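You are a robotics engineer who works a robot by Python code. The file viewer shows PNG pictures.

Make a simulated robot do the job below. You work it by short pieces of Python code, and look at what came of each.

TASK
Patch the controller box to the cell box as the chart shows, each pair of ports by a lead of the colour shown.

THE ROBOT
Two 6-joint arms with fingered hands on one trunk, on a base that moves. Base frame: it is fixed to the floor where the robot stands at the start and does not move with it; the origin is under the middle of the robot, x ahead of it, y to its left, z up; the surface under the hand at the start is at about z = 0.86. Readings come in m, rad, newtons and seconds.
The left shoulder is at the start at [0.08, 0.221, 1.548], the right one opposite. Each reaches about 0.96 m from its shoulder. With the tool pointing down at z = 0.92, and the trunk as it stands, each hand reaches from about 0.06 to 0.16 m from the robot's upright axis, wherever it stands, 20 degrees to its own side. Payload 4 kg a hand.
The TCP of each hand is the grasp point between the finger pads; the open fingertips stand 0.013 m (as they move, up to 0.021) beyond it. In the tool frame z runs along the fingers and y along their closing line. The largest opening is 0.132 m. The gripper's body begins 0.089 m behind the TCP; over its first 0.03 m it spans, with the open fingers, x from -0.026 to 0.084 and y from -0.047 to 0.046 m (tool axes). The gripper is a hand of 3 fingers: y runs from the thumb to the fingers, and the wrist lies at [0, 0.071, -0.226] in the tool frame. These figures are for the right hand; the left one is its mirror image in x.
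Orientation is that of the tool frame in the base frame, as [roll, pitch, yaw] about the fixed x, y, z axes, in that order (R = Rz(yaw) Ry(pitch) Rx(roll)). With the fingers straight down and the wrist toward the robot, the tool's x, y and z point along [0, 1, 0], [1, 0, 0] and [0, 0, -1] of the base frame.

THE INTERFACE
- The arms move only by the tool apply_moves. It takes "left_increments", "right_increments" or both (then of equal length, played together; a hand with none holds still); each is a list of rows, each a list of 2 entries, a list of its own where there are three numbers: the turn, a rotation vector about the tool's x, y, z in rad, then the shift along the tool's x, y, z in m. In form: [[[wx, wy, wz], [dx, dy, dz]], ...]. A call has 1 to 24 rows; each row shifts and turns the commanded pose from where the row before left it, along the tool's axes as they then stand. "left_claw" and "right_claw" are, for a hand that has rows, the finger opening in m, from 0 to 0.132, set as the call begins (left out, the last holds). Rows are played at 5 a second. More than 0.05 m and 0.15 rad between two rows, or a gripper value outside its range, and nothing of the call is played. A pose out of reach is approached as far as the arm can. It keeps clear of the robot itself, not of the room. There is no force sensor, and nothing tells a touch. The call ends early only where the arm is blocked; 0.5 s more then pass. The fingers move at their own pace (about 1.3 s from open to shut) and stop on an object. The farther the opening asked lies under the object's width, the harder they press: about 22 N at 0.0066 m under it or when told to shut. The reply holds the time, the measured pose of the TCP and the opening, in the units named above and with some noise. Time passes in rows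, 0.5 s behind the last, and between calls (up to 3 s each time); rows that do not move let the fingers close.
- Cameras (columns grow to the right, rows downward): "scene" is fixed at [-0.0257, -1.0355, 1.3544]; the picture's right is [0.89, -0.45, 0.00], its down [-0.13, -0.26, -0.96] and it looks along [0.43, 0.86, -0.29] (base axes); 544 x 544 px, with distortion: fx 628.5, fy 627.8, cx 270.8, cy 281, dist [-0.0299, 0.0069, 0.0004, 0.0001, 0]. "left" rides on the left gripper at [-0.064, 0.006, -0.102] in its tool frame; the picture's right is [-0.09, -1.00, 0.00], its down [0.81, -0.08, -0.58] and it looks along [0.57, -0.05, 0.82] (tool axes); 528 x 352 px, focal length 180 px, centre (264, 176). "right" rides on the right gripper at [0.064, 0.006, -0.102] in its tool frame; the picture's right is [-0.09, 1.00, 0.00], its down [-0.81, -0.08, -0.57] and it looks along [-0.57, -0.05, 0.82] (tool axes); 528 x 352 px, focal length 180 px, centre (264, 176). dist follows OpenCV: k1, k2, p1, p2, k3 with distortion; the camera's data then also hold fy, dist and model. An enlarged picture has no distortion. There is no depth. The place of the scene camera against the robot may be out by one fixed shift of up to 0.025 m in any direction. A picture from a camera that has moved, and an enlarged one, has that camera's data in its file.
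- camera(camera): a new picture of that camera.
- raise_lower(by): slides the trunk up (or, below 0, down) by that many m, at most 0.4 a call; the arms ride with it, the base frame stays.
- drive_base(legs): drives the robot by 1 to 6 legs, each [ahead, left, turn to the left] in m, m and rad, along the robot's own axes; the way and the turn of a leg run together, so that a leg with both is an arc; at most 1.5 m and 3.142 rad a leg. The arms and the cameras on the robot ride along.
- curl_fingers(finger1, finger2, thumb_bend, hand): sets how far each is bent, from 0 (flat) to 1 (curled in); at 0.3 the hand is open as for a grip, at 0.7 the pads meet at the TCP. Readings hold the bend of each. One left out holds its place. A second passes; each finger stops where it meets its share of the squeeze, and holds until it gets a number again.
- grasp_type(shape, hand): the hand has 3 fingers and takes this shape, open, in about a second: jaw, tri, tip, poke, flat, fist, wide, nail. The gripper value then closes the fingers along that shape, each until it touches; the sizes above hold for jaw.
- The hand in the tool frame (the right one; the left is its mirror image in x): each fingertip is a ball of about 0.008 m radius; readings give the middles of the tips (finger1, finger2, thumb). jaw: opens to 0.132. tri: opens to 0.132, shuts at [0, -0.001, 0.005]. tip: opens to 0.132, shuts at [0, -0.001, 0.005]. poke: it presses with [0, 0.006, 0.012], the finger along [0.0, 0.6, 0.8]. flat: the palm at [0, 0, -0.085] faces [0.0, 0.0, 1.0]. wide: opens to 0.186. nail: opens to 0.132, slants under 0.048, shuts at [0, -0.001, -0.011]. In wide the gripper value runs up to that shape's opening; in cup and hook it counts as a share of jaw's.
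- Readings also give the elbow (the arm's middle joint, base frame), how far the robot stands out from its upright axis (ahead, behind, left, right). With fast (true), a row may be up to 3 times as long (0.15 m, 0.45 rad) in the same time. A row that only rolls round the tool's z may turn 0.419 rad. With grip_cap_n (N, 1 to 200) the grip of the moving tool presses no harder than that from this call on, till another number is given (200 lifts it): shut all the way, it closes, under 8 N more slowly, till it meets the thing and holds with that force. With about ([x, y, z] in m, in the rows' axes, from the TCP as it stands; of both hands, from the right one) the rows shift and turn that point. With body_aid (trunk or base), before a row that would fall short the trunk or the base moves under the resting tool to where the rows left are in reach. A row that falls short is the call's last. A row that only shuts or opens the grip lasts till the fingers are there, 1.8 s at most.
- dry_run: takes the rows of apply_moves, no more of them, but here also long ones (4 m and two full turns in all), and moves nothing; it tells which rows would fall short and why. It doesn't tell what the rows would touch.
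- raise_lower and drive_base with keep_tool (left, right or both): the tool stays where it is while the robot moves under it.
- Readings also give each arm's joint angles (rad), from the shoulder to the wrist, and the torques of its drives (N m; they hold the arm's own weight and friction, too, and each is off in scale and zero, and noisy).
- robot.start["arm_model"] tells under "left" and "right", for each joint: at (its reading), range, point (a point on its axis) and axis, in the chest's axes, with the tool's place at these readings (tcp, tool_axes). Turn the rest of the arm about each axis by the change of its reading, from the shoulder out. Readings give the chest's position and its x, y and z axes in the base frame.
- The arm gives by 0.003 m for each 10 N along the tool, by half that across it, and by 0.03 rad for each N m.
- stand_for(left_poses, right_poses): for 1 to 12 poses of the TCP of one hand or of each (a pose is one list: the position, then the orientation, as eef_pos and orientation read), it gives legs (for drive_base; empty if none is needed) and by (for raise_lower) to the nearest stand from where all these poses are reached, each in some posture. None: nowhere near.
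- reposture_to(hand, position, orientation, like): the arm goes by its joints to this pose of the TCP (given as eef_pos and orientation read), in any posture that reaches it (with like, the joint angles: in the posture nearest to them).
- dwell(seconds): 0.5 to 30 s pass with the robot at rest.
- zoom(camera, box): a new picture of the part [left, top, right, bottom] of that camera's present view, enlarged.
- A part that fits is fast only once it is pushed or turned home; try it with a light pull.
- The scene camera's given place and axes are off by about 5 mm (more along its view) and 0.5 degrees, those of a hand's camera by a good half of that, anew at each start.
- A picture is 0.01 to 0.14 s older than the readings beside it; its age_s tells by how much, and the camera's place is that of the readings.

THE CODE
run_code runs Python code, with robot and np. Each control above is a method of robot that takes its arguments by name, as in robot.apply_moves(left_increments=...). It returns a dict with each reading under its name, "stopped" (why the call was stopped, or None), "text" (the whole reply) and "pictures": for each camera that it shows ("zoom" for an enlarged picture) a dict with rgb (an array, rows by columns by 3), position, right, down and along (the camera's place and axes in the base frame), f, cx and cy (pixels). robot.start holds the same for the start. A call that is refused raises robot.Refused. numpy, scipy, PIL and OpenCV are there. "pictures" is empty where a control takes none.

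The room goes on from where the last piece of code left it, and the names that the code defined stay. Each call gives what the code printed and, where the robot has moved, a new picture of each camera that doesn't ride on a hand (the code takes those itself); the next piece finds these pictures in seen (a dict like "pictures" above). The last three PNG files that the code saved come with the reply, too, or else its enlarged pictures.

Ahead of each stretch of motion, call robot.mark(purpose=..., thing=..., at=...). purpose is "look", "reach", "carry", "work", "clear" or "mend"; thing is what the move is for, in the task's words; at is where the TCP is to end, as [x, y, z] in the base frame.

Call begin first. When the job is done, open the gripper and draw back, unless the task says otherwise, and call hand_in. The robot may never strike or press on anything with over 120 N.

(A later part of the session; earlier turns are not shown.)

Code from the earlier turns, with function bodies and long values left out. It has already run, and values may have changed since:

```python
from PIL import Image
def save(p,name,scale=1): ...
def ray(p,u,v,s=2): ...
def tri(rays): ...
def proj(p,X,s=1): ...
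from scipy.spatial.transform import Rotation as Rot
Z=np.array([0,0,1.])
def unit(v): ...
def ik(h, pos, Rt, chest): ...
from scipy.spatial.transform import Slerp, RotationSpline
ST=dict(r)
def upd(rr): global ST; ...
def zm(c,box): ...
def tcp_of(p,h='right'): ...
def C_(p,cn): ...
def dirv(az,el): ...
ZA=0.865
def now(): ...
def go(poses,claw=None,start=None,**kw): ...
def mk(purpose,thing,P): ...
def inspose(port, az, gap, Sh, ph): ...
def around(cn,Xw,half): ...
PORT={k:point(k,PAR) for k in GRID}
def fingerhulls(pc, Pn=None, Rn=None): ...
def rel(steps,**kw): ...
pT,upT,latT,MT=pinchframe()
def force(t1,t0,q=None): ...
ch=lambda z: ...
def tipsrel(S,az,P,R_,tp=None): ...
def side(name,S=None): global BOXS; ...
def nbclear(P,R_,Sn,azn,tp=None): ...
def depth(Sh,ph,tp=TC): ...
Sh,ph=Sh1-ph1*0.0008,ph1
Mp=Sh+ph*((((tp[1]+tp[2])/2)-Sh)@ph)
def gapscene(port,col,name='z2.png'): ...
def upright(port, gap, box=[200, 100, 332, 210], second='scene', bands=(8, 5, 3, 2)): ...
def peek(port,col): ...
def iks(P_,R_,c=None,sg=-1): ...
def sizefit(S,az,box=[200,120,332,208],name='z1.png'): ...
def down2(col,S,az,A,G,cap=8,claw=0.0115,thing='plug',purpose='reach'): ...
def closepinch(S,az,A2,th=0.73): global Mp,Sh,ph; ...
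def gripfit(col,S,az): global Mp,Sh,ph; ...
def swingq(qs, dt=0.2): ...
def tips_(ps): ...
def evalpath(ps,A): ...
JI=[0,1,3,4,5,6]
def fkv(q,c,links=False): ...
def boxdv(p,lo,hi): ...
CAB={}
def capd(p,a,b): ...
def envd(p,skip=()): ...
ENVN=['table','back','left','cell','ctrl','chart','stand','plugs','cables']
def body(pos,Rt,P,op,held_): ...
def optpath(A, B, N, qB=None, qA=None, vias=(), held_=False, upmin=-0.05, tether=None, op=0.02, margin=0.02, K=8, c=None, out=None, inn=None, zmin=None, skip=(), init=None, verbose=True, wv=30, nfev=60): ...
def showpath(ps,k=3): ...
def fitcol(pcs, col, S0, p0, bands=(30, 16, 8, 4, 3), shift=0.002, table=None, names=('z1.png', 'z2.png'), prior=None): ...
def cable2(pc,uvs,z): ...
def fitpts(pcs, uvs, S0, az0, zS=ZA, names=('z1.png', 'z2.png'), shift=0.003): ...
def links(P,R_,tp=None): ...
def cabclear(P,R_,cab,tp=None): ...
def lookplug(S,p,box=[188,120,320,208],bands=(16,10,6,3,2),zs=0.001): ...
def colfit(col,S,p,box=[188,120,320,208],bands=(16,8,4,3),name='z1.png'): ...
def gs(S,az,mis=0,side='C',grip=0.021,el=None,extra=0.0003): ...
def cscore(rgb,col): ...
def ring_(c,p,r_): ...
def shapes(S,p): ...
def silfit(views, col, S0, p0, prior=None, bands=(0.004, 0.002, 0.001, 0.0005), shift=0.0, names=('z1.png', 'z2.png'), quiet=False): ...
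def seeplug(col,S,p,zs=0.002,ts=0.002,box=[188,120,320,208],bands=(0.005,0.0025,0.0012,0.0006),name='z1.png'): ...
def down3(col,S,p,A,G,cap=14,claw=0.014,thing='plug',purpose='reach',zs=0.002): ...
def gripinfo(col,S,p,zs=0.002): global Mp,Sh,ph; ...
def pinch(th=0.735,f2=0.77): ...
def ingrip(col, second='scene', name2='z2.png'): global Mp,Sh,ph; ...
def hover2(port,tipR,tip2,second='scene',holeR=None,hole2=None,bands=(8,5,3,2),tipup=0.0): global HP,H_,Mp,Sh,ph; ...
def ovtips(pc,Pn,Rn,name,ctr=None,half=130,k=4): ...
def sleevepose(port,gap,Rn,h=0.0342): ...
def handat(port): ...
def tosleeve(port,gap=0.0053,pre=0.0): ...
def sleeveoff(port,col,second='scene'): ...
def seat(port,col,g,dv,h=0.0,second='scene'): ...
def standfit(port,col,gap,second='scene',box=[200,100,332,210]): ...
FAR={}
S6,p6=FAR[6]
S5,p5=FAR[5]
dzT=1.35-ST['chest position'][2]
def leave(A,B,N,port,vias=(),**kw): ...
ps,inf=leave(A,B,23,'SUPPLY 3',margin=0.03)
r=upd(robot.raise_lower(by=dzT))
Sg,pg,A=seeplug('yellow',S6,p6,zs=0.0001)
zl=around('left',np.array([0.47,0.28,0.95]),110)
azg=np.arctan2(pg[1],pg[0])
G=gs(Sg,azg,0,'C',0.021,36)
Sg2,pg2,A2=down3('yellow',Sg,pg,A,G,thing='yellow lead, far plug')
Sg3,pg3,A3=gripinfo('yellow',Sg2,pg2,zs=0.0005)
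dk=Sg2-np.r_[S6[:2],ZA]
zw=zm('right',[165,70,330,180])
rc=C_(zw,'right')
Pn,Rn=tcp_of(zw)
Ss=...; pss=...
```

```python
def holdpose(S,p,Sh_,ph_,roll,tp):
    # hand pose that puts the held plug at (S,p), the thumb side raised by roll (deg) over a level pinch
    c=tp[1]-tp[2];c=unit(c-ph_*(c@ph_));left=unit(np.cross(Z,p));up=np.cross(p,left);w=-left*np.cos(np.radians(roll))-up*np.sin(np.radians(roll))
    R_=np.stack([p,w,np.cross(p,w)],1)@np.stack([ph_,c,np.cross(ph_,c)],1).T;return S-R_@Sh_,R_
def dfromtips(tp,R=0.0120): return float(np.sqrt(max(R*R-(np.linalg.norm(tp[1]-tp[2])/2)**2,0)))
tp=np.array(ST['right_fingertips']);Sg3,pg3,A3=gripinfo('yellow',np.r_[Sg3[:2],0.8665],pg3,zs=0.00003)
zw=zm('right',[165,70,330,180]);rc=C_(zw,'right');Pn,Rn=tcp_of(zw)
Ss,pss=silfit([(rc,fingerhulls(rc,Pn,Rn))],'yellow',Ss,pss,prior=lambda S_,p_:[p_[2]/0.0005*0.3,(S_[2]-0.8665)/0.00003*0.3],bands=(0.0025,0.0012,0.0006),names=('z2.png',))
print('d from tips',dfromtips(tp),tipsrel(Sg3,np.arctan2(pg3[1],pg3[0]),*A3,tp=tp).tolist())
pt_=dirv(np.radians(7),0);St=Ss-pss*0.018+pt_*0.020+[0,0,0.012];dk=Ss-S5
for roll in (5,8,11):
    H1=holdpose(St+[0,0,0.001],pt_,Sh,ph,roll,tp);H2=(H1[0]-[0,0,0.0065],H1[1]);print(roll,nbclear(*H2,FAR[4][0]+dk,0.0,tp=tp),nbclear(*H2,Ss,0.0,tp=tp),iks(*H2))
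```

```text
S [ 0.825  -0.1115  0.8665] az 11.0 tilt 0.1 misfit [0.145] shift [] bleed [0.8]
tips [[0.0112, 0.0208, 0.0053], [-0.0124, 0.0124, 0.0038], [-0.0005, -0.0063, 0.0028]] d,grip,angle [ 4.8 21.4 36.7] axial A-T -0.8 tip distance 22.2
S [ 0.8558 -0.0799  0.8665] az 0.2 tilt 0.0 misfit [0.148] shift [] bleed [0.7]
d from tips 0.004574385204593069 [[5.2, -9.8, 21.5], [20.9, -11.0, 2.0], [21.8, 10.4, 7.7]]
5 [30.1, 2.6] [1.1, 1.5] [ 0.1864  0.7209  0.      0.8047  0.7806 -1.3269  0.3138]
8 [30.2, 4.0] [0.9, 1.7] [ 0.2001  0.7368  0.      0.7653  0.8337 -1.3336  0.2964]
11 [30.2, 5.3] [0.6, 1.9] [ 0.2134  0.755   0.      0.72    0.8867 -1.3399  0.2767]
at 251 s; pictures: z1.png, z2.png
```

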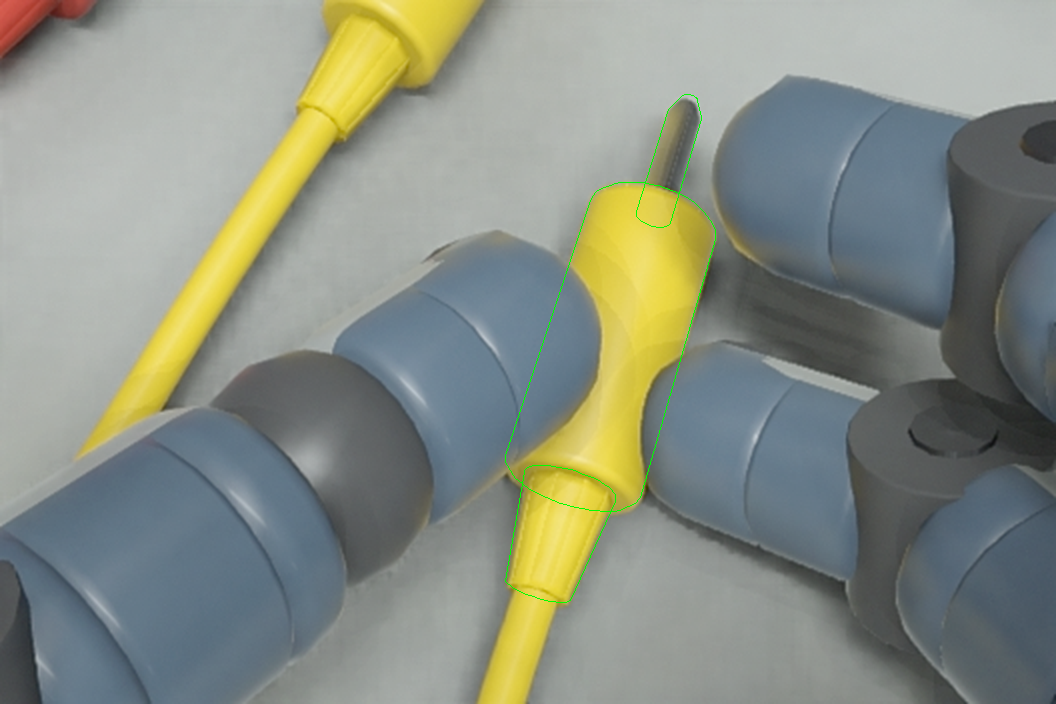

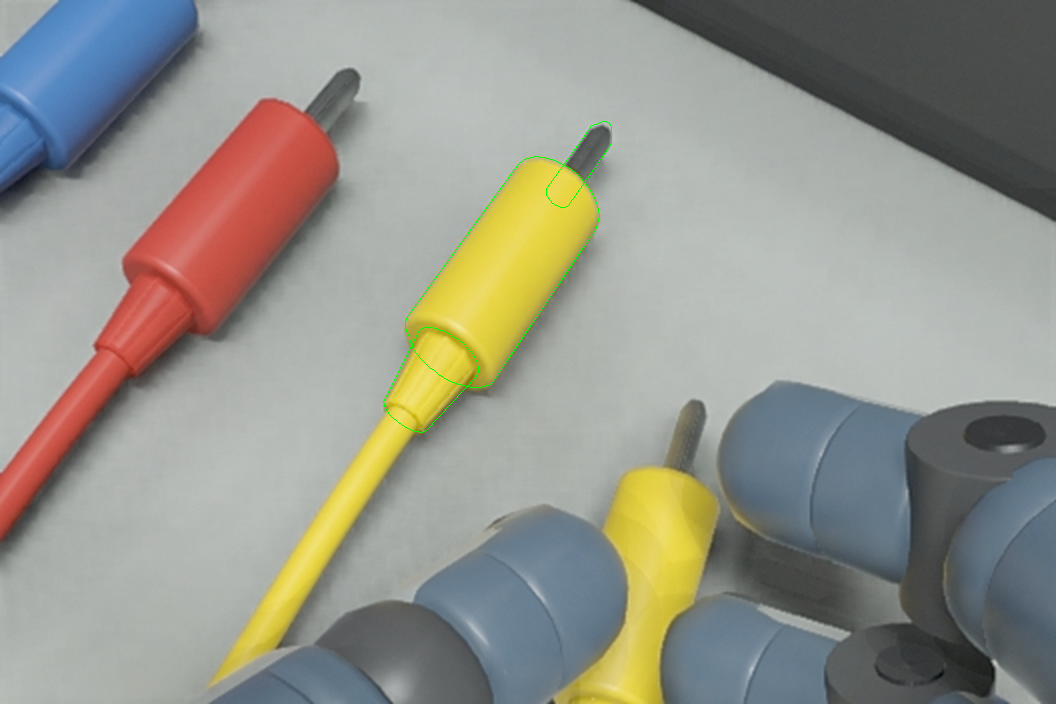

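```python
def hop(A,H1,thing,n=7):
    h=H1[0][2]-A[0][2];sl=Slerp([0,1],Rot.from_matrix([A[1],H1[1]]));M0,M1=A[0]+A[1]@Mp,H1[0]+H1[1]@Mp;ps=[]
    for u,z in zip([0,0.08,0.3,0.6,0.87,1,1],[0.4,0.95,1.22,1.28,1.22,1.1,1.0]):
        R_=sl([u]).as_matrix()[0];M=M0+(M1-M0)*u;M[2]=M0[2]+(M1[2]-M0[2])*z;ps.append((M-R_@Mp,R_))
    mk('carry',thing,H1[0]);go(ps,start=A);tp=np.array(ST['right_fingertips']);print(tp.tolist(),'tip distance %.1f'%(np.linalg.norm(tp[1]-tp[2])*1e3))
H1=holdpose(St+[0,0,0.001],pt_,Sh,ph,6,tp);hop(A3,H1,'yellow lead, far plug (deeper grip)')
save(zm('right',[188,110,332,206]),'z1.png',2);zA=side('z2.png',St+[-0.015,0,0.0])
```

```text
t 252.3 err [-3.2201 -1.0124 -1.039 ] mm [-0.0024  0.0026  0.0081] w 0.0141 cz 1.3529
[[0.0112, 0.0208, 0.0053], [-0.0124, 0.0124, 0.0038], [-0.0004, -0.0063, 0.0036]] tip distance 22.2
at 252 s; pictures: scene, z1.png, z2.png
```

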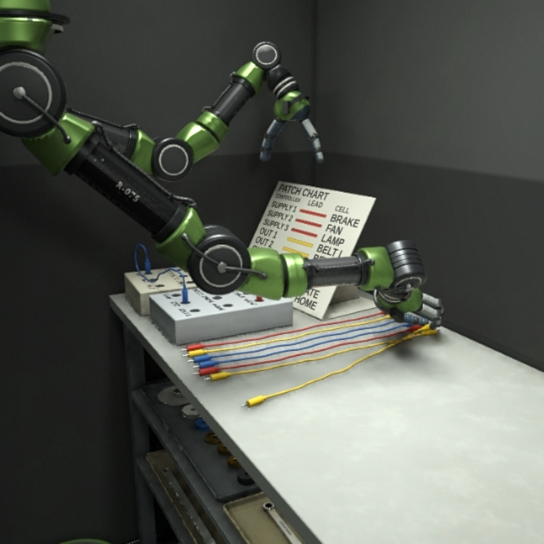

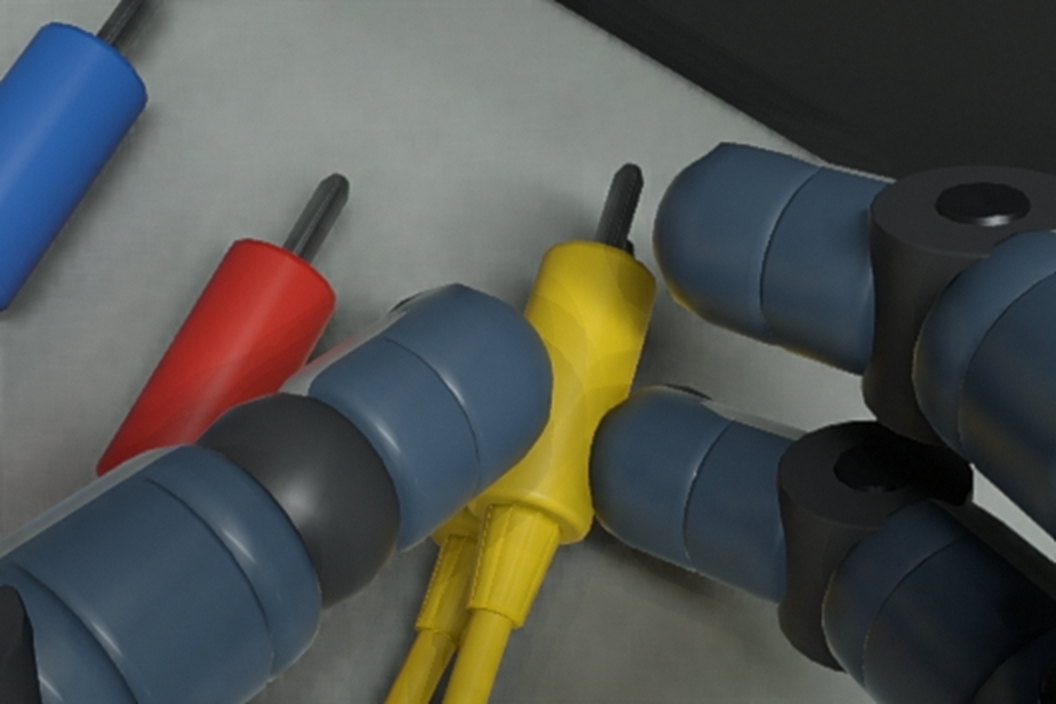

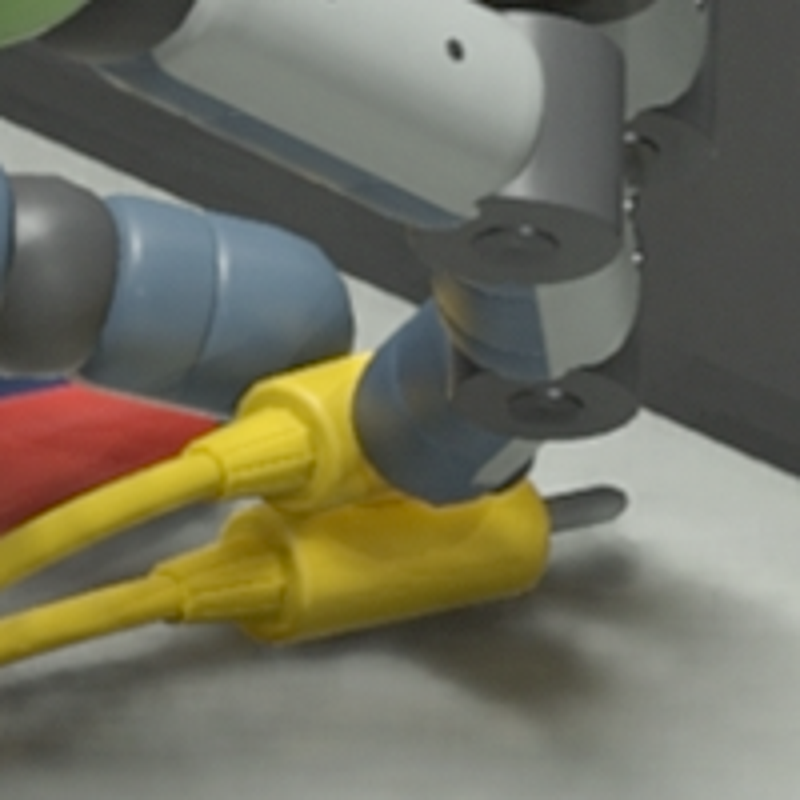

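```python
t0=ST['right_joint torques'];mk('reach','yellow lead, far plug (deeper grip)',H1[0]-[0,0,0.0065])
rel([[0,0,-0.002],[0,0,-0.0028],[0,0,-0.0017]],right_claw=0.017);print(force(ST['right_joint torques'],t0),ST['right_gripper_width'])
save(zm('right',[188,110,332,206]),'z1.png',2);zA=side('z2.png')
```

```text
t 253.6 None moved [-0.2064  0.4884 -5.7014] asked [ 0.   0.  -6.5] [[0.012, 0.0172, 0.0051], [-0.012, 0.0173, 0.005], [0.0002, -0.0155, 0.0044]] [0.64, 0.65, 0.66] [1.08, 20.89, -1.29, 7.51, 0.65, 0.49, -0.08]
[-0.2553 -0.0278  1.1352] 0.0163
at 254 s; pictures: scene, z1.png, z2.png
```

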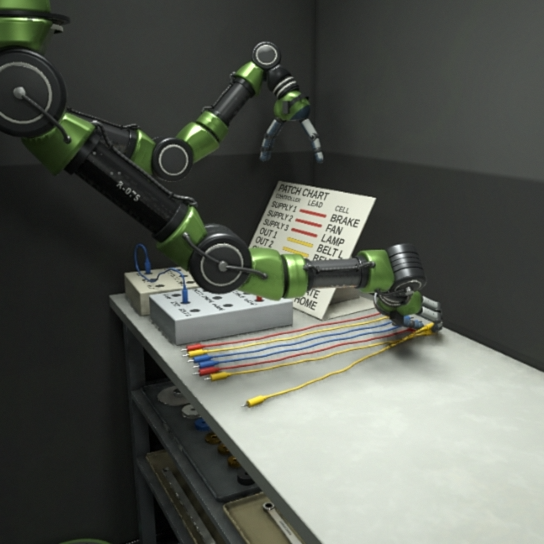

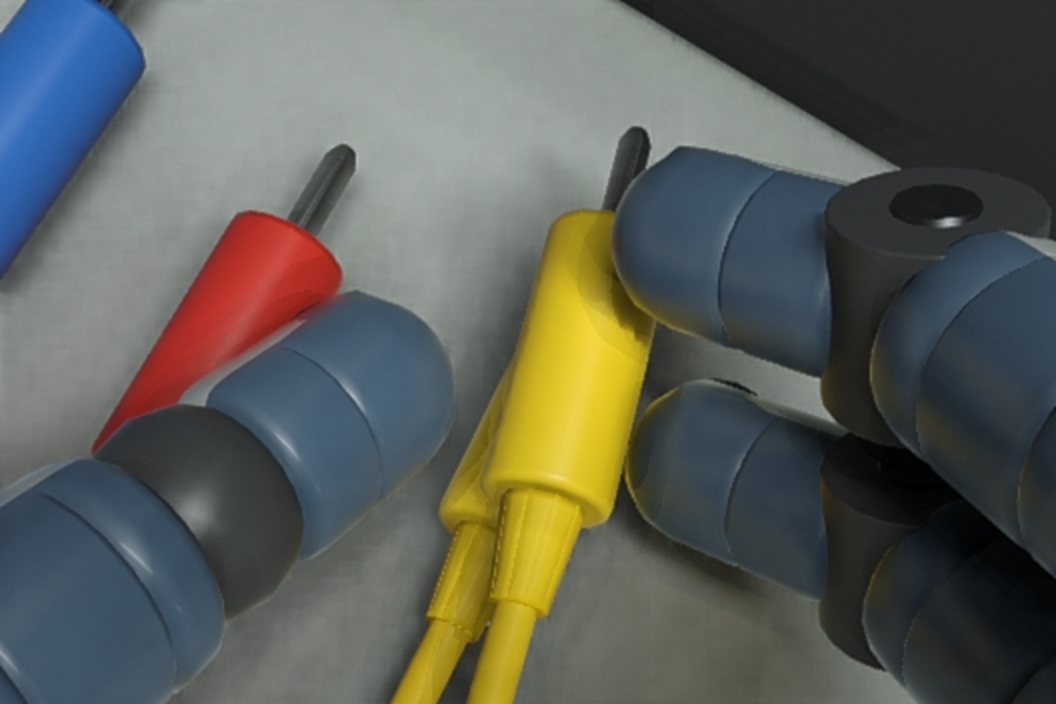

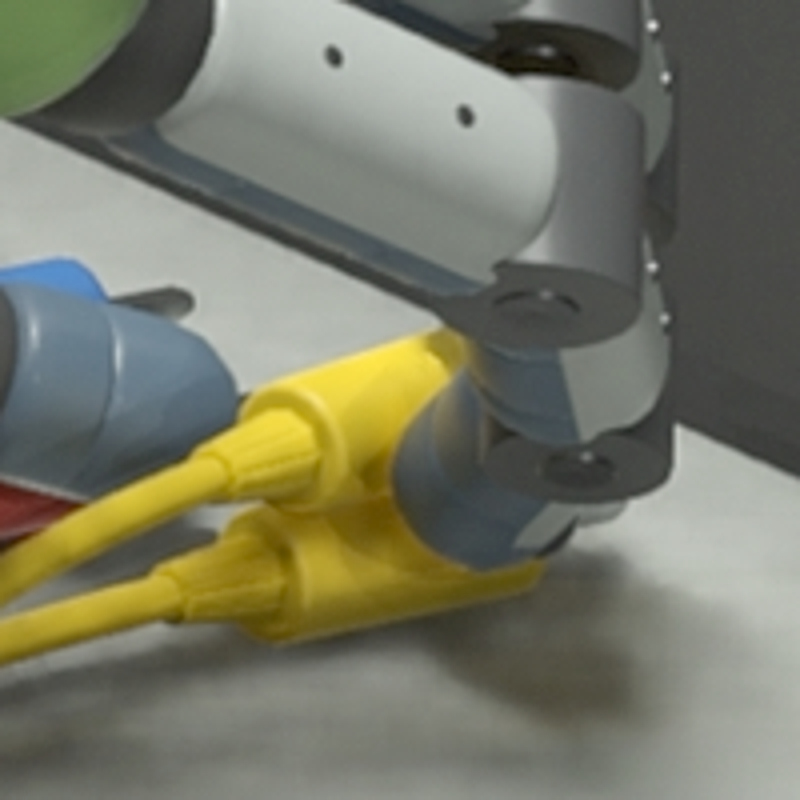

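```python
pinch();tp=np.array(ST['right_fingertips']);print(tp.tolist(),'tip distance %.1f'%(np.linalg.norm(tp[1]-tp[2])*1e3))
zr=zm('right',[188,110,332,206]);save(zr,'z1.png',2);zA=side('z2.png')
```

```text
t 254.7 [0.62, 0.69, 0.7]
[[0.0121, 0.021, 0.0052], [-0.0121, 0.0125, 0.0032], [0.0, -0.009, 0.0039]] tip distance 24.7
at 255 s; pictures: scene, z1.png, z2.png
```

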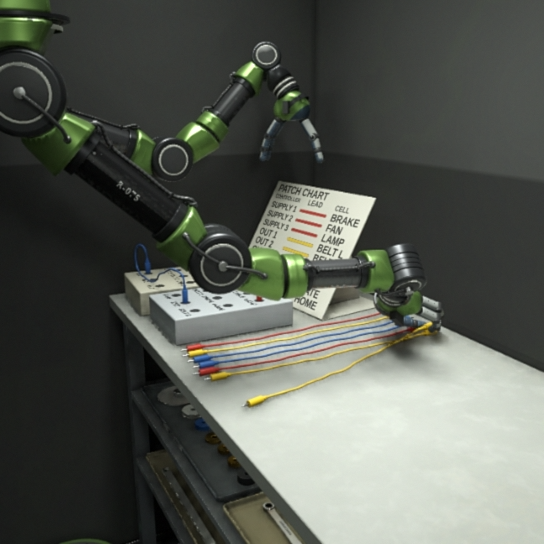

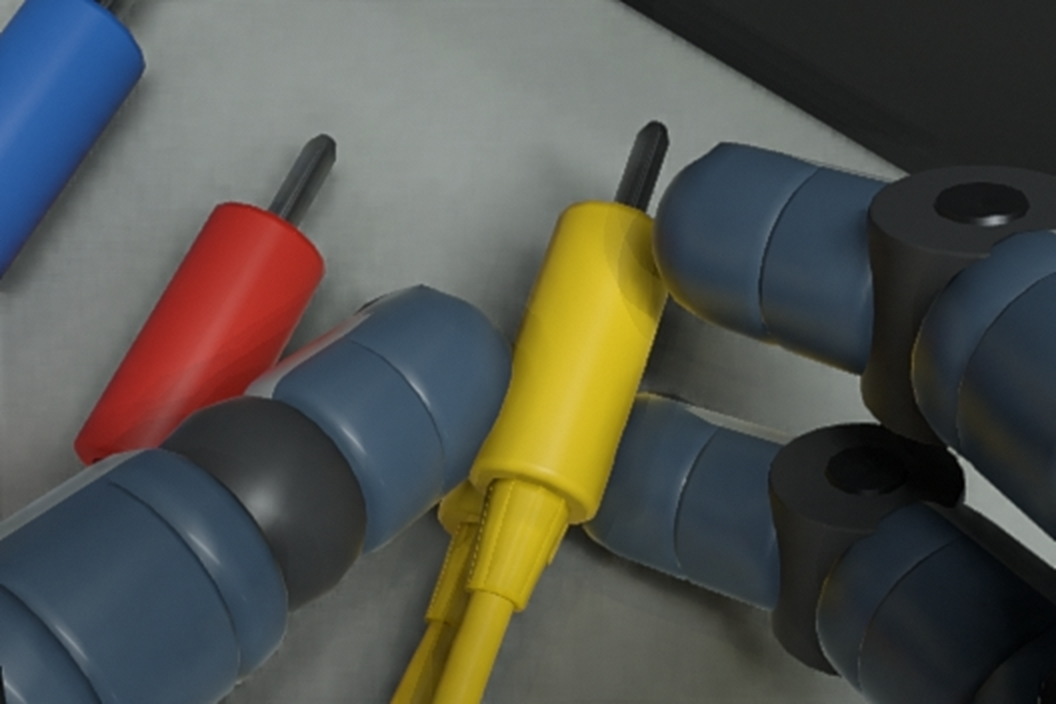

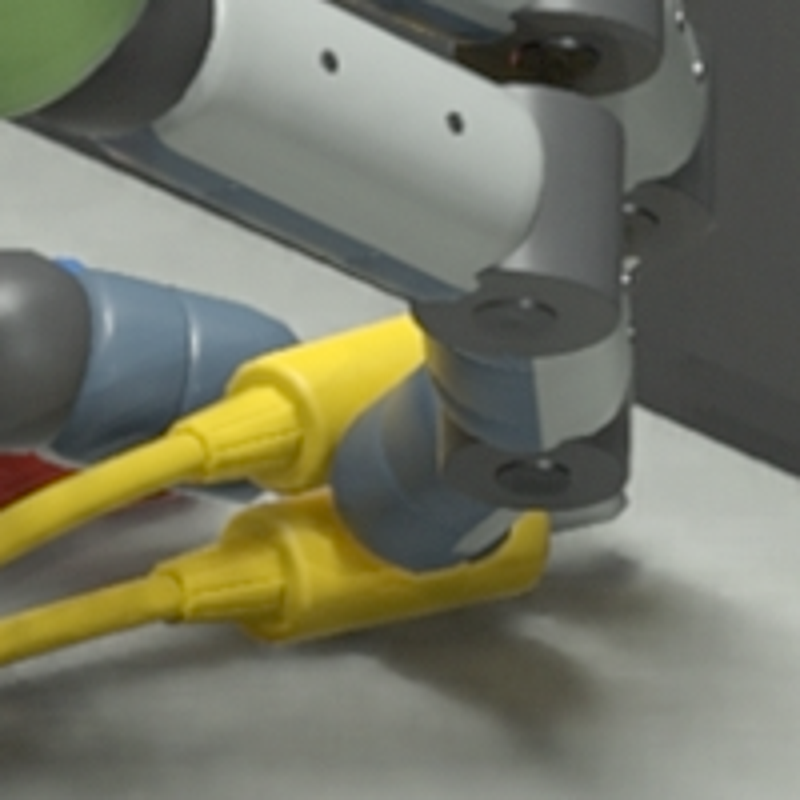

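```python
r=robot.camera(camera='scene');save(r['pictures']['scene'],'z1.png',2)
r=robot.camera(camera='left');save(r['pictures']['left'],'z2.png',2)
r=robot.camera(camera='right');save(r['pictures']['right'],'z3.png',2)
print(now(),ST['chest position'],ST['right_joint angles'],ST['left_eef_pos'] if 'left_eef_pos' in ST else list(ST.keys()))
print(ENVN)
```

```text
(array([ 0.834 , -0.0727,  0.8822]), array([[ 0.4384,  0.4334,  0.7874],
       [ 0.5465, -0.824 ,  0.1493],
       [ 0.7135,  0.3648, -0.5981]])) [0.0055, 0.1698, 1.3529] [0.188, 0.705, 0.0, 0.843, 0.791, -1.353, 0.321] [0.7397, 0.3491, 1.2046]
['table', 'back', 'left', 'cell', 'ctrl', 'chart', 'stand', 'plugs', 'cables']
at 255 s; pictures: z1.png, z2.png, z3.png
```

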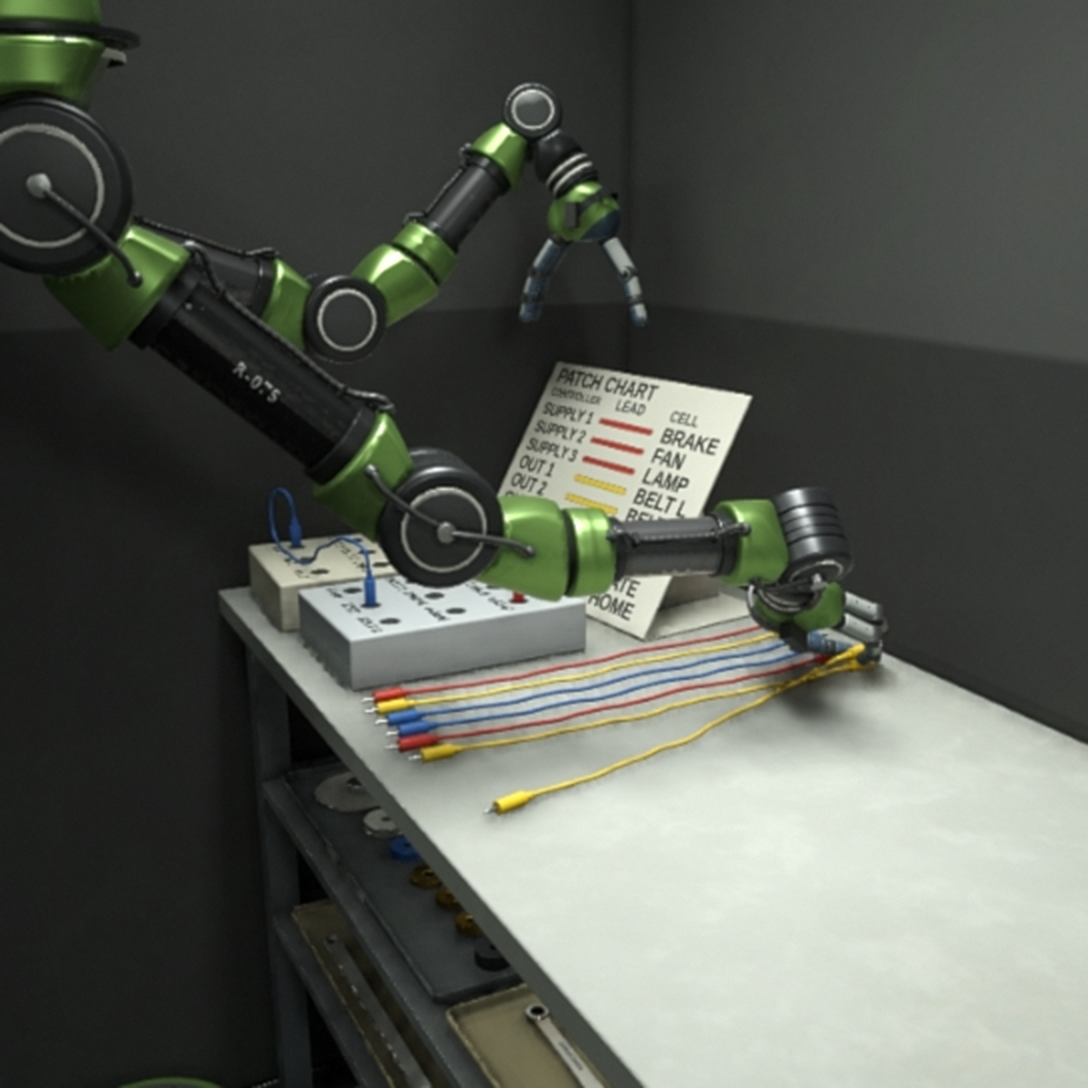

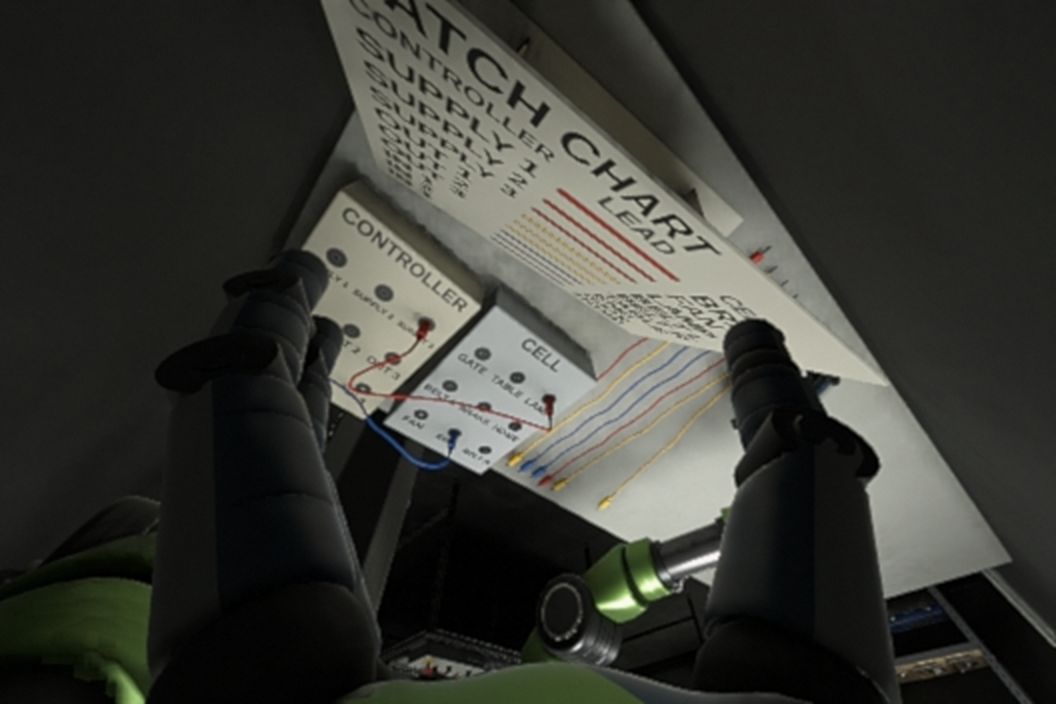

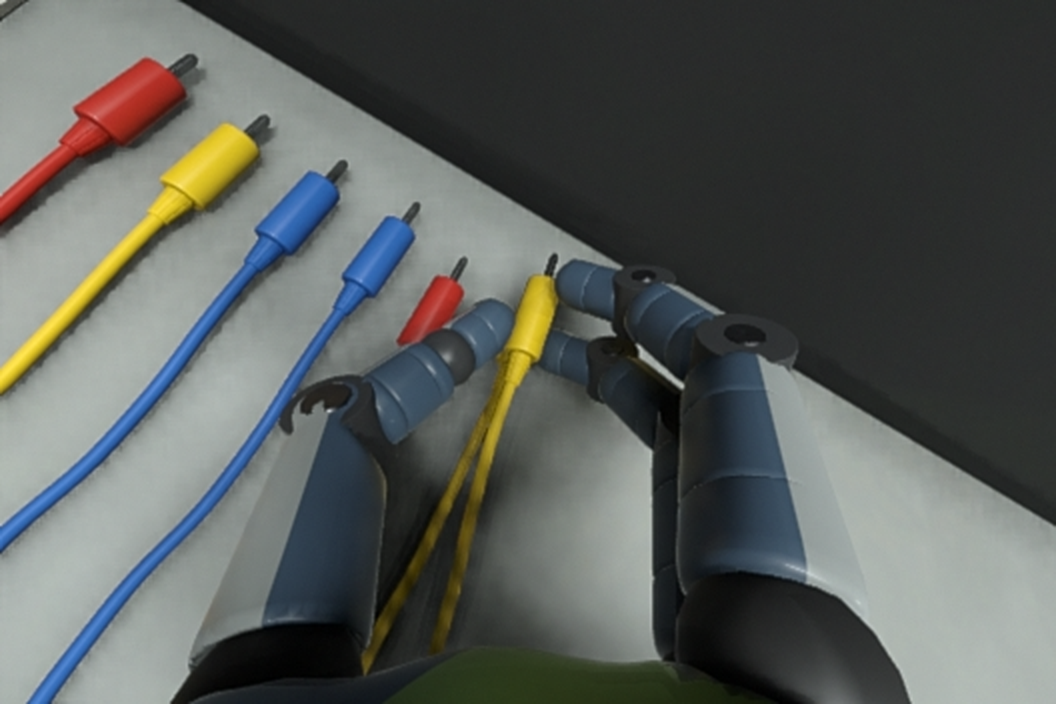

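```python
up_=unit(upT-ph*(upT@ph));Sh_old=Sh.copy();Sh=Sh+up_*0.0065;tp=np.array(ST['right_fingertips']);Mp=Sh+ph*((((tp[1]+tp[2])/2)-Sh)@ph);print(depth(Sh,ph,tp))
print(np.round(CAB['red8'],3))
for az in(-10,-30,-50,-70,-90,-110,-130,-150):
    B=inspose('BELT L',az,0.014,Sh,ph)
    for z in(1.36,1.40,1.44,1.48,1.52):
        s=ik('right',*B,ch(z))
        s=[x for x in s if x[0][5]<0]
        if s and s[0][1]>0.05:
            q=s[0][0];pe,Re,Pe=fkv(q[JI][None],ch(z),True);b,rad=body(pe,Re,Pe,0.02,True);D=(envd(b)-rad[:,None])[0].min(0)
            print(az,z,np.round(q,2),round(s[0][1],2),np.round(D,3))
```

```text
(-2.0103786308521534, 21.375315319439373, 36.68412743092008)
[[0.544 0.133 0.965]
 [0.541 0.145 0.99 ]
 [0.52  0.19  0.995]
 [0.49  0.25  0.965]
 [0.45  0.305 0.955]
 [0.425 0.345 0.985]
 [0.45  0.355 1.025]
 [0.5   0.345 1.025]]
-10 1.36 [-0.35  0.57  0.    1.29  1.22 -1.92  2.32] 0.08 [ 0.073  0.235  0.219  0.014  0.044  0.128  0.153  0.05  -0.005]
-10 1.4 [-0.35  0.55  0.    1.2   1.19 -1.89  2.21] 0.12 [ 0.073  0.235  0.219  0.014  0.044  0.128  0.153  0.05  -0.005]
-10 1.44 [-0.35  0.55  0.    1.09  1.16 -1.84  2.1 ] 0.17 [ 0.073  0.235  0.219  0.013  0.044  0.128  0.153  0.05  -0.005]
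-10 1.48 [-0.35  0.56  0.    0.94  1.13 -1.79  1.98] 0.22 [ 0.073  0.235  0.22   0.013  0.044  0.128  0.153  0.05  -0.005]
-10 1.52 [-0.35  0.61  0.    0.75  1.1  -1.72  1.85] 0.29 [ 0.073  0.235  0.22   0.013  0.045  0.128  0.153  0.05  -0.005]
-30 1.36 [-0.31  0.41  0.    1.54  1.17 -1.69  2.52] 0.31 [ 0.073  0.279  0.227  0.014  0.044  0.136  0.177  0.043 -0.01 ]
-30 1.4 [-0.31  0.39  0.    1.46  1.16 -1.65  2.42] 0.36 [ 0.073  0.279  0.227  0.014  0.044  0.136  0.177  0.043 -0.01 ]
-30 1.44 [-0.31  0.37  0.    1.36  1.15 -1.61  2.32] 0.4 [ 0.073  0.279  0.227  0.014  0.044  0.136  0.177  0.043 -0.01 ]
-30 1.48 [-0.31  0.37  0.    1.25  1.15 -1.56  2.21] 0.45 [ 0.073  0.279  0.227  0.014  0.045  0.136  0.177  0.043 -0.01 ]
-30 1.52 [-0.31  0.39  0.    1.11  1.16 -1.51  2.1 ] 0.5 [ 0.073  0.279  0.227  0.014  0.045  0.136  0.177  0.043 -0.01 ]
-50 1.36 [-0.29  0.26  0.    1.77  1.03 -1.46  2.72] 0.28 [ 0.073  0.322  0.235  0.014  0.045  0.154  0.198  0.031 -0.   ]
-50 1.4 [-0.29  0.23  0.    1.69  1.05 -1.4   2.63] 0.38 [ 0.073  0.322  0.235  0.014  0.045  0.153  0.198  0.031 -0.   ]
-50 1.44 [-0.29  0.21  0.    1.6   1.07 -1.35  2.53] 0.48 [ 0.073  0.322  0.235  0.014  0.045  0.153  0.198  0.031 -0.   ]
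-50 1.48 [-0.29  0.2   0.    1.5   1.09 -1.29  2.42] 0.58 [ 0.073  0.322  0.235  0.014  0.045  0.153  0.198  0.031 -0.   ]
-50 1.52 [-0.29  0.2   0.    1.37  1.13 -1.24  2.31] 0.69 [ 0.073  0.322  0.235  0.014  0.045  0.153  0.198  0.031 -0.   ]
-70 1.4 [-0.32  0.07  0.    1.89  0.83 -1.14  2.88] 0.12 [ 0.074  0.354  0.242  0.014  0.045  0.181  0.23   0.015 -0.   ]
-70 1.44 [-0.32  0.05  0.    1.8   0.88 -1.06  2.78] 0.22 [ 0.074  0.354  0.242  0.014  0.045  0.181  0.23   0.015 -0.001]
-70 1.48 [-0.32  0.04  0.    1.7   0.93 -0.99  2.68] 0.32 [ 0.074  0.354  0.242  0.014  0.045  0.181  0.23   0.015 -0.001]
-70 1.52 [-0.32  0.04  0.    1.58  1.   -0.92  2.56] 0.44 [ 0.074  0.354  0.242  0.014  0.045  0.181  0.23   0.015 -0.001]
-90 1.36 [-0.42 -0.02  0.    2.12  0.41 -1.01 -2.94] 0.06 [ 0.074  0.384  0.25   0.014  0.045  0.2    0.263  0.027 -0.003]
-110 1.36 [-0.59 -0.09  0.    2.19 -0.16 -0.96 -2.41] 0.38 [ 0.074  0.396  0.247  0.015  0.046  0.201  0.271  0.011 -0.007]
-110 1.4 [-0.59 -0.13  0.    2.11 -0.17 -0.84 -2.39] 0.46 [ 0.074  0.396  0.247  0.015  0.046  0.201  0.271  0.011 -0.007]
-110 1.44 [-0.59 -0.15  0.    2.01 -0.19 -0.72 -2.35] 0.55 [ 0.074  0.396  0.247  0.015  0.046  0.2    0.271  0.011 -0.007]
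-110 1.48 [-0.59 -0.17  0.    1.91 -0.23 -0.6  -2.31] 0.66 [ 0.074  0.396  0.247  0.015  0.046  0.2    0.271  0.011 -0.007]
-110 1.52 [-0.59 -0.17  0.    1.79 -0.27 -0.49 -2.26] 0.74 [ 0.074  0.396  0.247  0.015  0.046  0.2    0.271  0.011 -0.007]
-130 1.36 [-0.78 -0.07  0.    2.18 -0.68 -1.15 -1.93] 0.39 [ 0.074  0.403  0.243  0.015  0.046  0.203  0.278  0.016 -0.008]
-130 1.4 [-0.78 -0.11  0.    2.09 -0.72 -1.06 -1.84] 0.47 [ 0.074  0.403  0.243  0.015  0.046  0.203  0.278  0.016 -0.008]
-130 1.44 [-0.78 -0.14  0.    2.   -0.77 -0.97 -1.74] 0.57 [ 0.074  0.403  0.243  0.015  0.046  0.203  0.278  0.016 -0.008]
-130 1.48 [-0.78 -0.15  0.    1.9  -0.83 -0.89 -1.63] 0.67 [ 0.074  0.403  0.243  0.014  0.046  0.203  0.278  0.016 -0.008]
-130 1.52 [-0.78 -0.15  0.    1.78 -0.91 -0.81 -1.51] 0.79 [ 0.074  0.403  0.243  0.014  0.047  0.203  0.278  0.016 -0.008]
-150 1.36 [-0.93  0.02  0.    2.08 -1.01 -1.47 -1.63] 0.49 [ 0.074  0.411  0.223  0.014  0.046  0.207  0.286  0.018 -0.001]
-150 1.4 [-0.93 -0.02  0.    2.   -1.03 -1.41 -1.52] 0.57 [ 0.074  0.411  0.223  0.014  0.047  0.207  0.286  0.018 -0.001]
-150 1.44 [-0.93 -0.05  0.    1.91 -1.05 -1.35 -1.42] 0.66 [ 0.074  0.411  0.223  0.014  0.047  0.207  0.286  0.018 -0.001]
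-150 1.48 [-0.93 -0.06  0.    1.8  -1.07 -1.29 -1.32] 0.72 [ 0.074  0.41   0.223  0.014  0.047  0.207  0.285  0.018 -0.001]
-150 1.52 [-0.93 -0.06  0.    1.69 -1.11 -1.24 -1.21] 0.77 [ 0.074  0.41   0.223  0.014  0.047  0.207  0.285  0.018 -0.001]
at 255 s; pictures: none, as the robot has not moved
```

```python
Pn,Rn=now();mk('carry','yellow lead, plug to BELT L',Pn+[0,0,0.09])
r=upd(robot.raise_lower(by=0.09));print(r['time'],r['stopped'],r['chest position'],r['right_fingertips'])
z_=ingrip('yellow')
```

```text
256.7 None [0.0052, 0.1688, 1.4393] [[0.0121, 0.021, 0.0052], [-0.0121, 0.0125, 0.0032], [0.0, -0.009, 0.0039]]
S [ 0.8553 -0.0758  0.9729] az 5.0 tilt -3.8 misfit [0.151, 0.492] shift [1.  6.1] bleed [-1.   2.8]
in hand [0.009  0.011  0.0139] [0.4344 0.3361 0.8356] moved [ 3.554   0.3533 -5.5748] turned 4.5 d,grip,angle [-9.2 18.3 33.3] tip distance 24.7
at 257 s; pictures: scene, z1.png, z2.png
```

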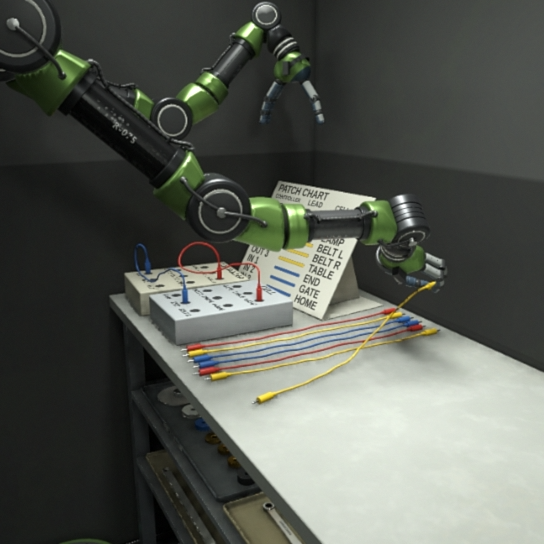

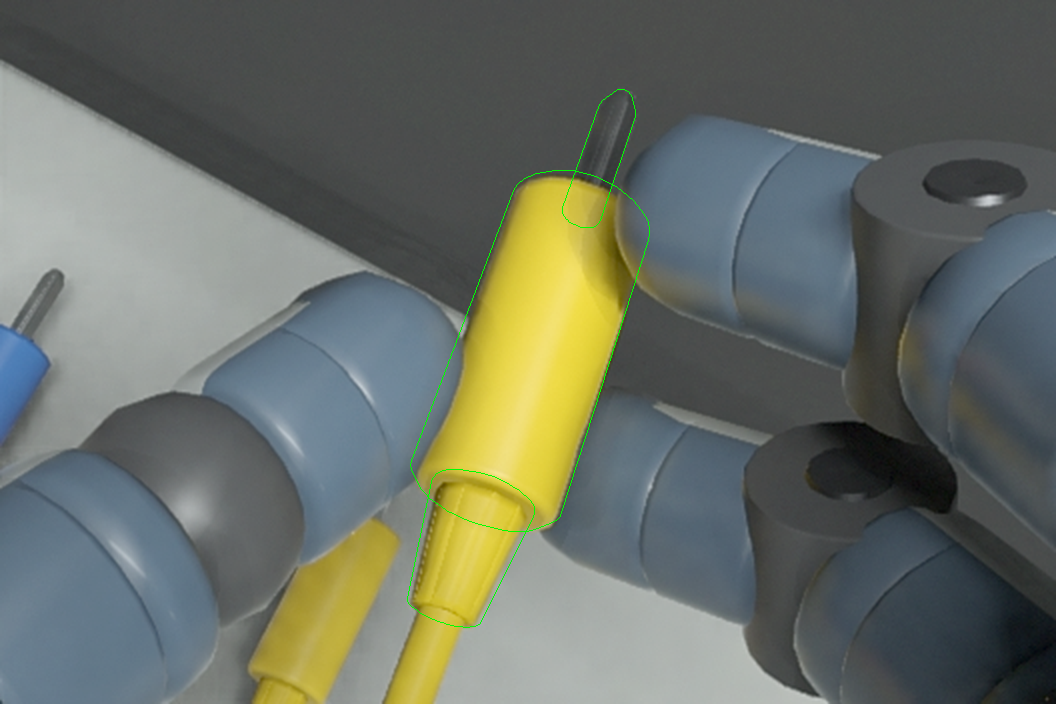

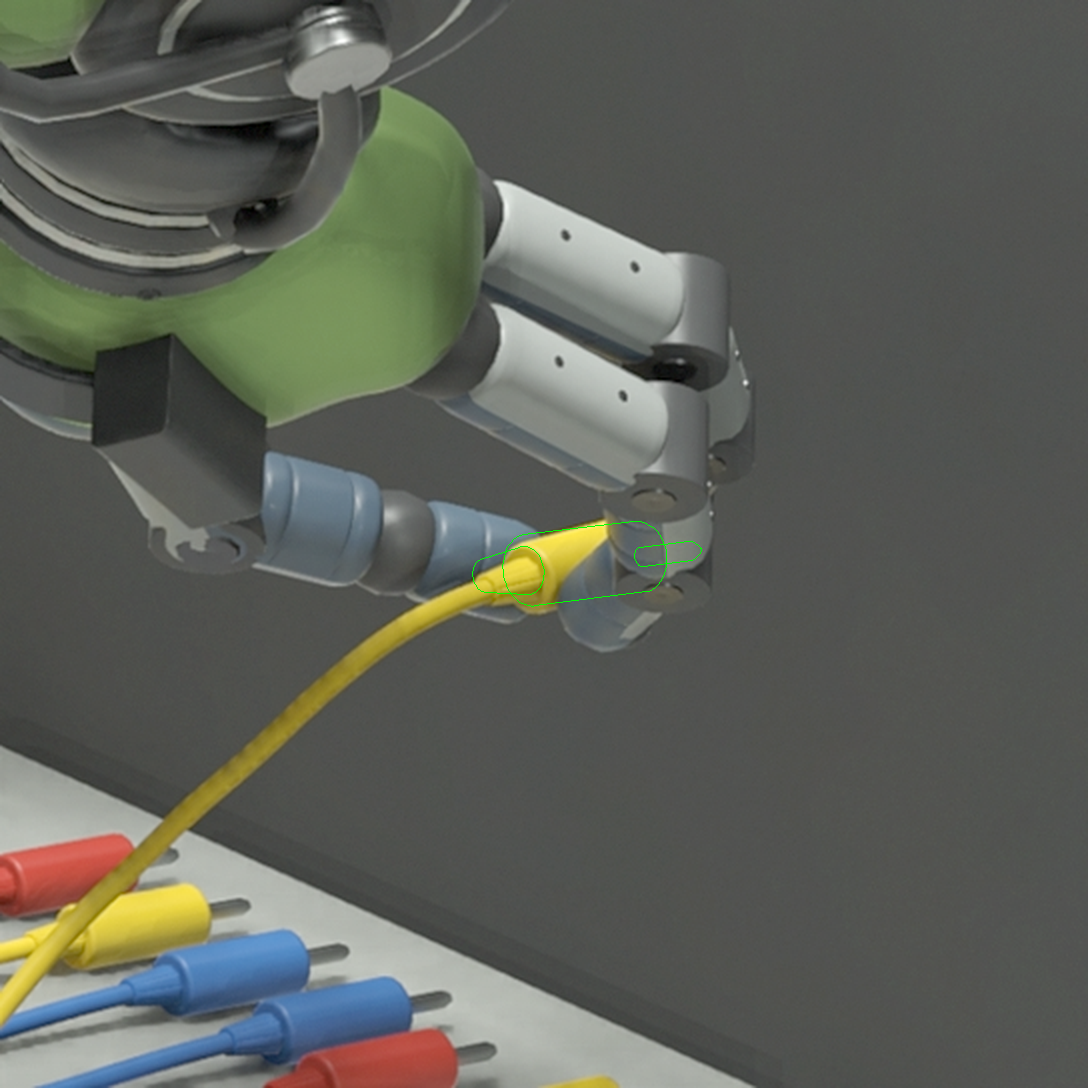

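```python
Pn,Rn=tcp_of(z_);rc=C_(z_,'right');zs_=around('scene',Pn,45.5);sc=C_(zs_,'scene');save(zs_,'z3.png',2)
E,er=tri([ray(rc,440,617),ray(sc,487,586)]);print(E,er)
o,dv_=ray(rc,622,92);b_=(o-E)@dv_;c_=(o-E)@(o-E)-0.0521**2
for sg in(1,-1):
    t=-b_+sg*np.sqrt(b_*b_-c_);T_=o+dv_*t;p_=unit(T_-E);S_=E+p_*0.038;print(sg,S_,p_,np.round(depth(Rn.T@(S_-Pn),Rn.T@p_,tp),1))
# where the fingertips are in the scene view
print(proj(sc,Pn+tp@Rn.T,2))
ovtips(sc,Pn,Rn,'z2.png',ctr=Pn,half=200,k=2)
```

```text
[ 0.8191 -0.0802  0.9675] [np.float64(0.00017624000476151302), np.float64(0.00017624000476149432)]
1 [ 0.8568 -0.0761  0.9694] [0.9931 0.1066 0.0496] [-3.4 20.5 39.8]
-1 [ 0.831  -0.0726  1.0028] [0.3133 0.1976 0.9289] [-17.4  34.4 106.2]
[[666.6604 472.5115]
 [612.9808 600.3762]
 [503.1401 564.8532]]
at 257 s; pictures: z3.png, z2.png
```

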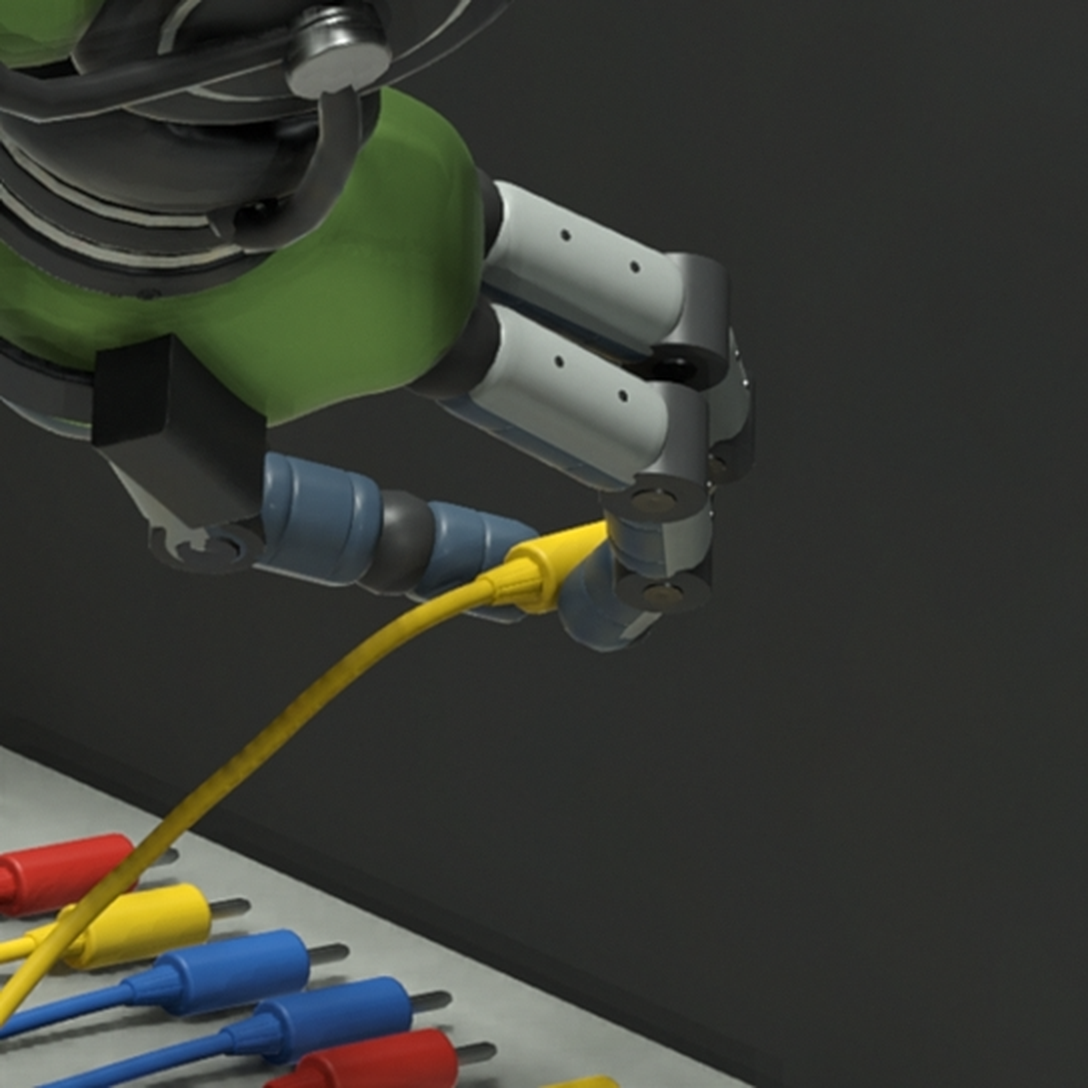

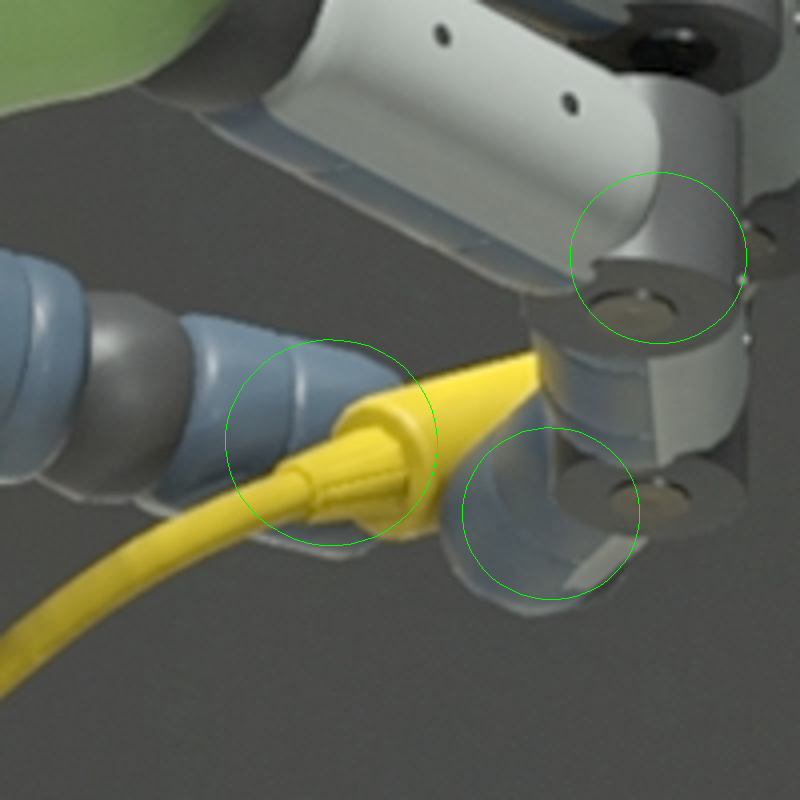

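```python
t=-b_+np.sqrt(b_*b_-c_);T_=o+dv_*t;p_=unit(T_-E);S_=E+p_*0.038;Sh,ph=Rn.T@(S_-Pn),Rn.T@p_;Mp=Sh+ph*((((tp[1]+tp[2])/2)-Sh)@ph);print(Sh,ph)
from PIL import ImageDraw
def ovcab(pc,name,extra=()):
    im=Image.fromarray((np.clip(pc['rgb']/255.,0,1)**0.8*255).astype(np.uint8)).resize((pc['rgb'].shape[1]*2,pc['rgb'].shape[0]*2),Image.BICUBIC);d=ImageDraw.Draw(im)
    for k,c in CAB.items():
        for u,v in proj(pc,np.array(c),2): d.ellipse([u-3,v-3,u+3,v+3],outline=(0,255,0))
    for k,P in PORT.items():
        u,v=proj(pc,P,2);d.line([u-3,v,u+3,v],fill=(255,0,255));d.line([u,v-3,u,v+3],fill=(255,0,255))
    for c in extra:
        for u,v in proj(pc,np.array(c),2): d.ellipse([u-3,v-3,u+3,v+3],outline=(0,255,255))
    im.save(name)
zS=around('scene',[0.46,0.29,0.95],85);zL=around('left',[0.46,0.29,0.95],95);pS,pL=C_(zS,'scene'),C_(zL,'left');ovcab(pS,'z1.png');ovcab(pL,'z2.png')
```

```text
[0.0069 0.0106 0.0171] [0.5283 0.3616 0.7682]
at 257 s; pictures: z1.png, z2.png
```

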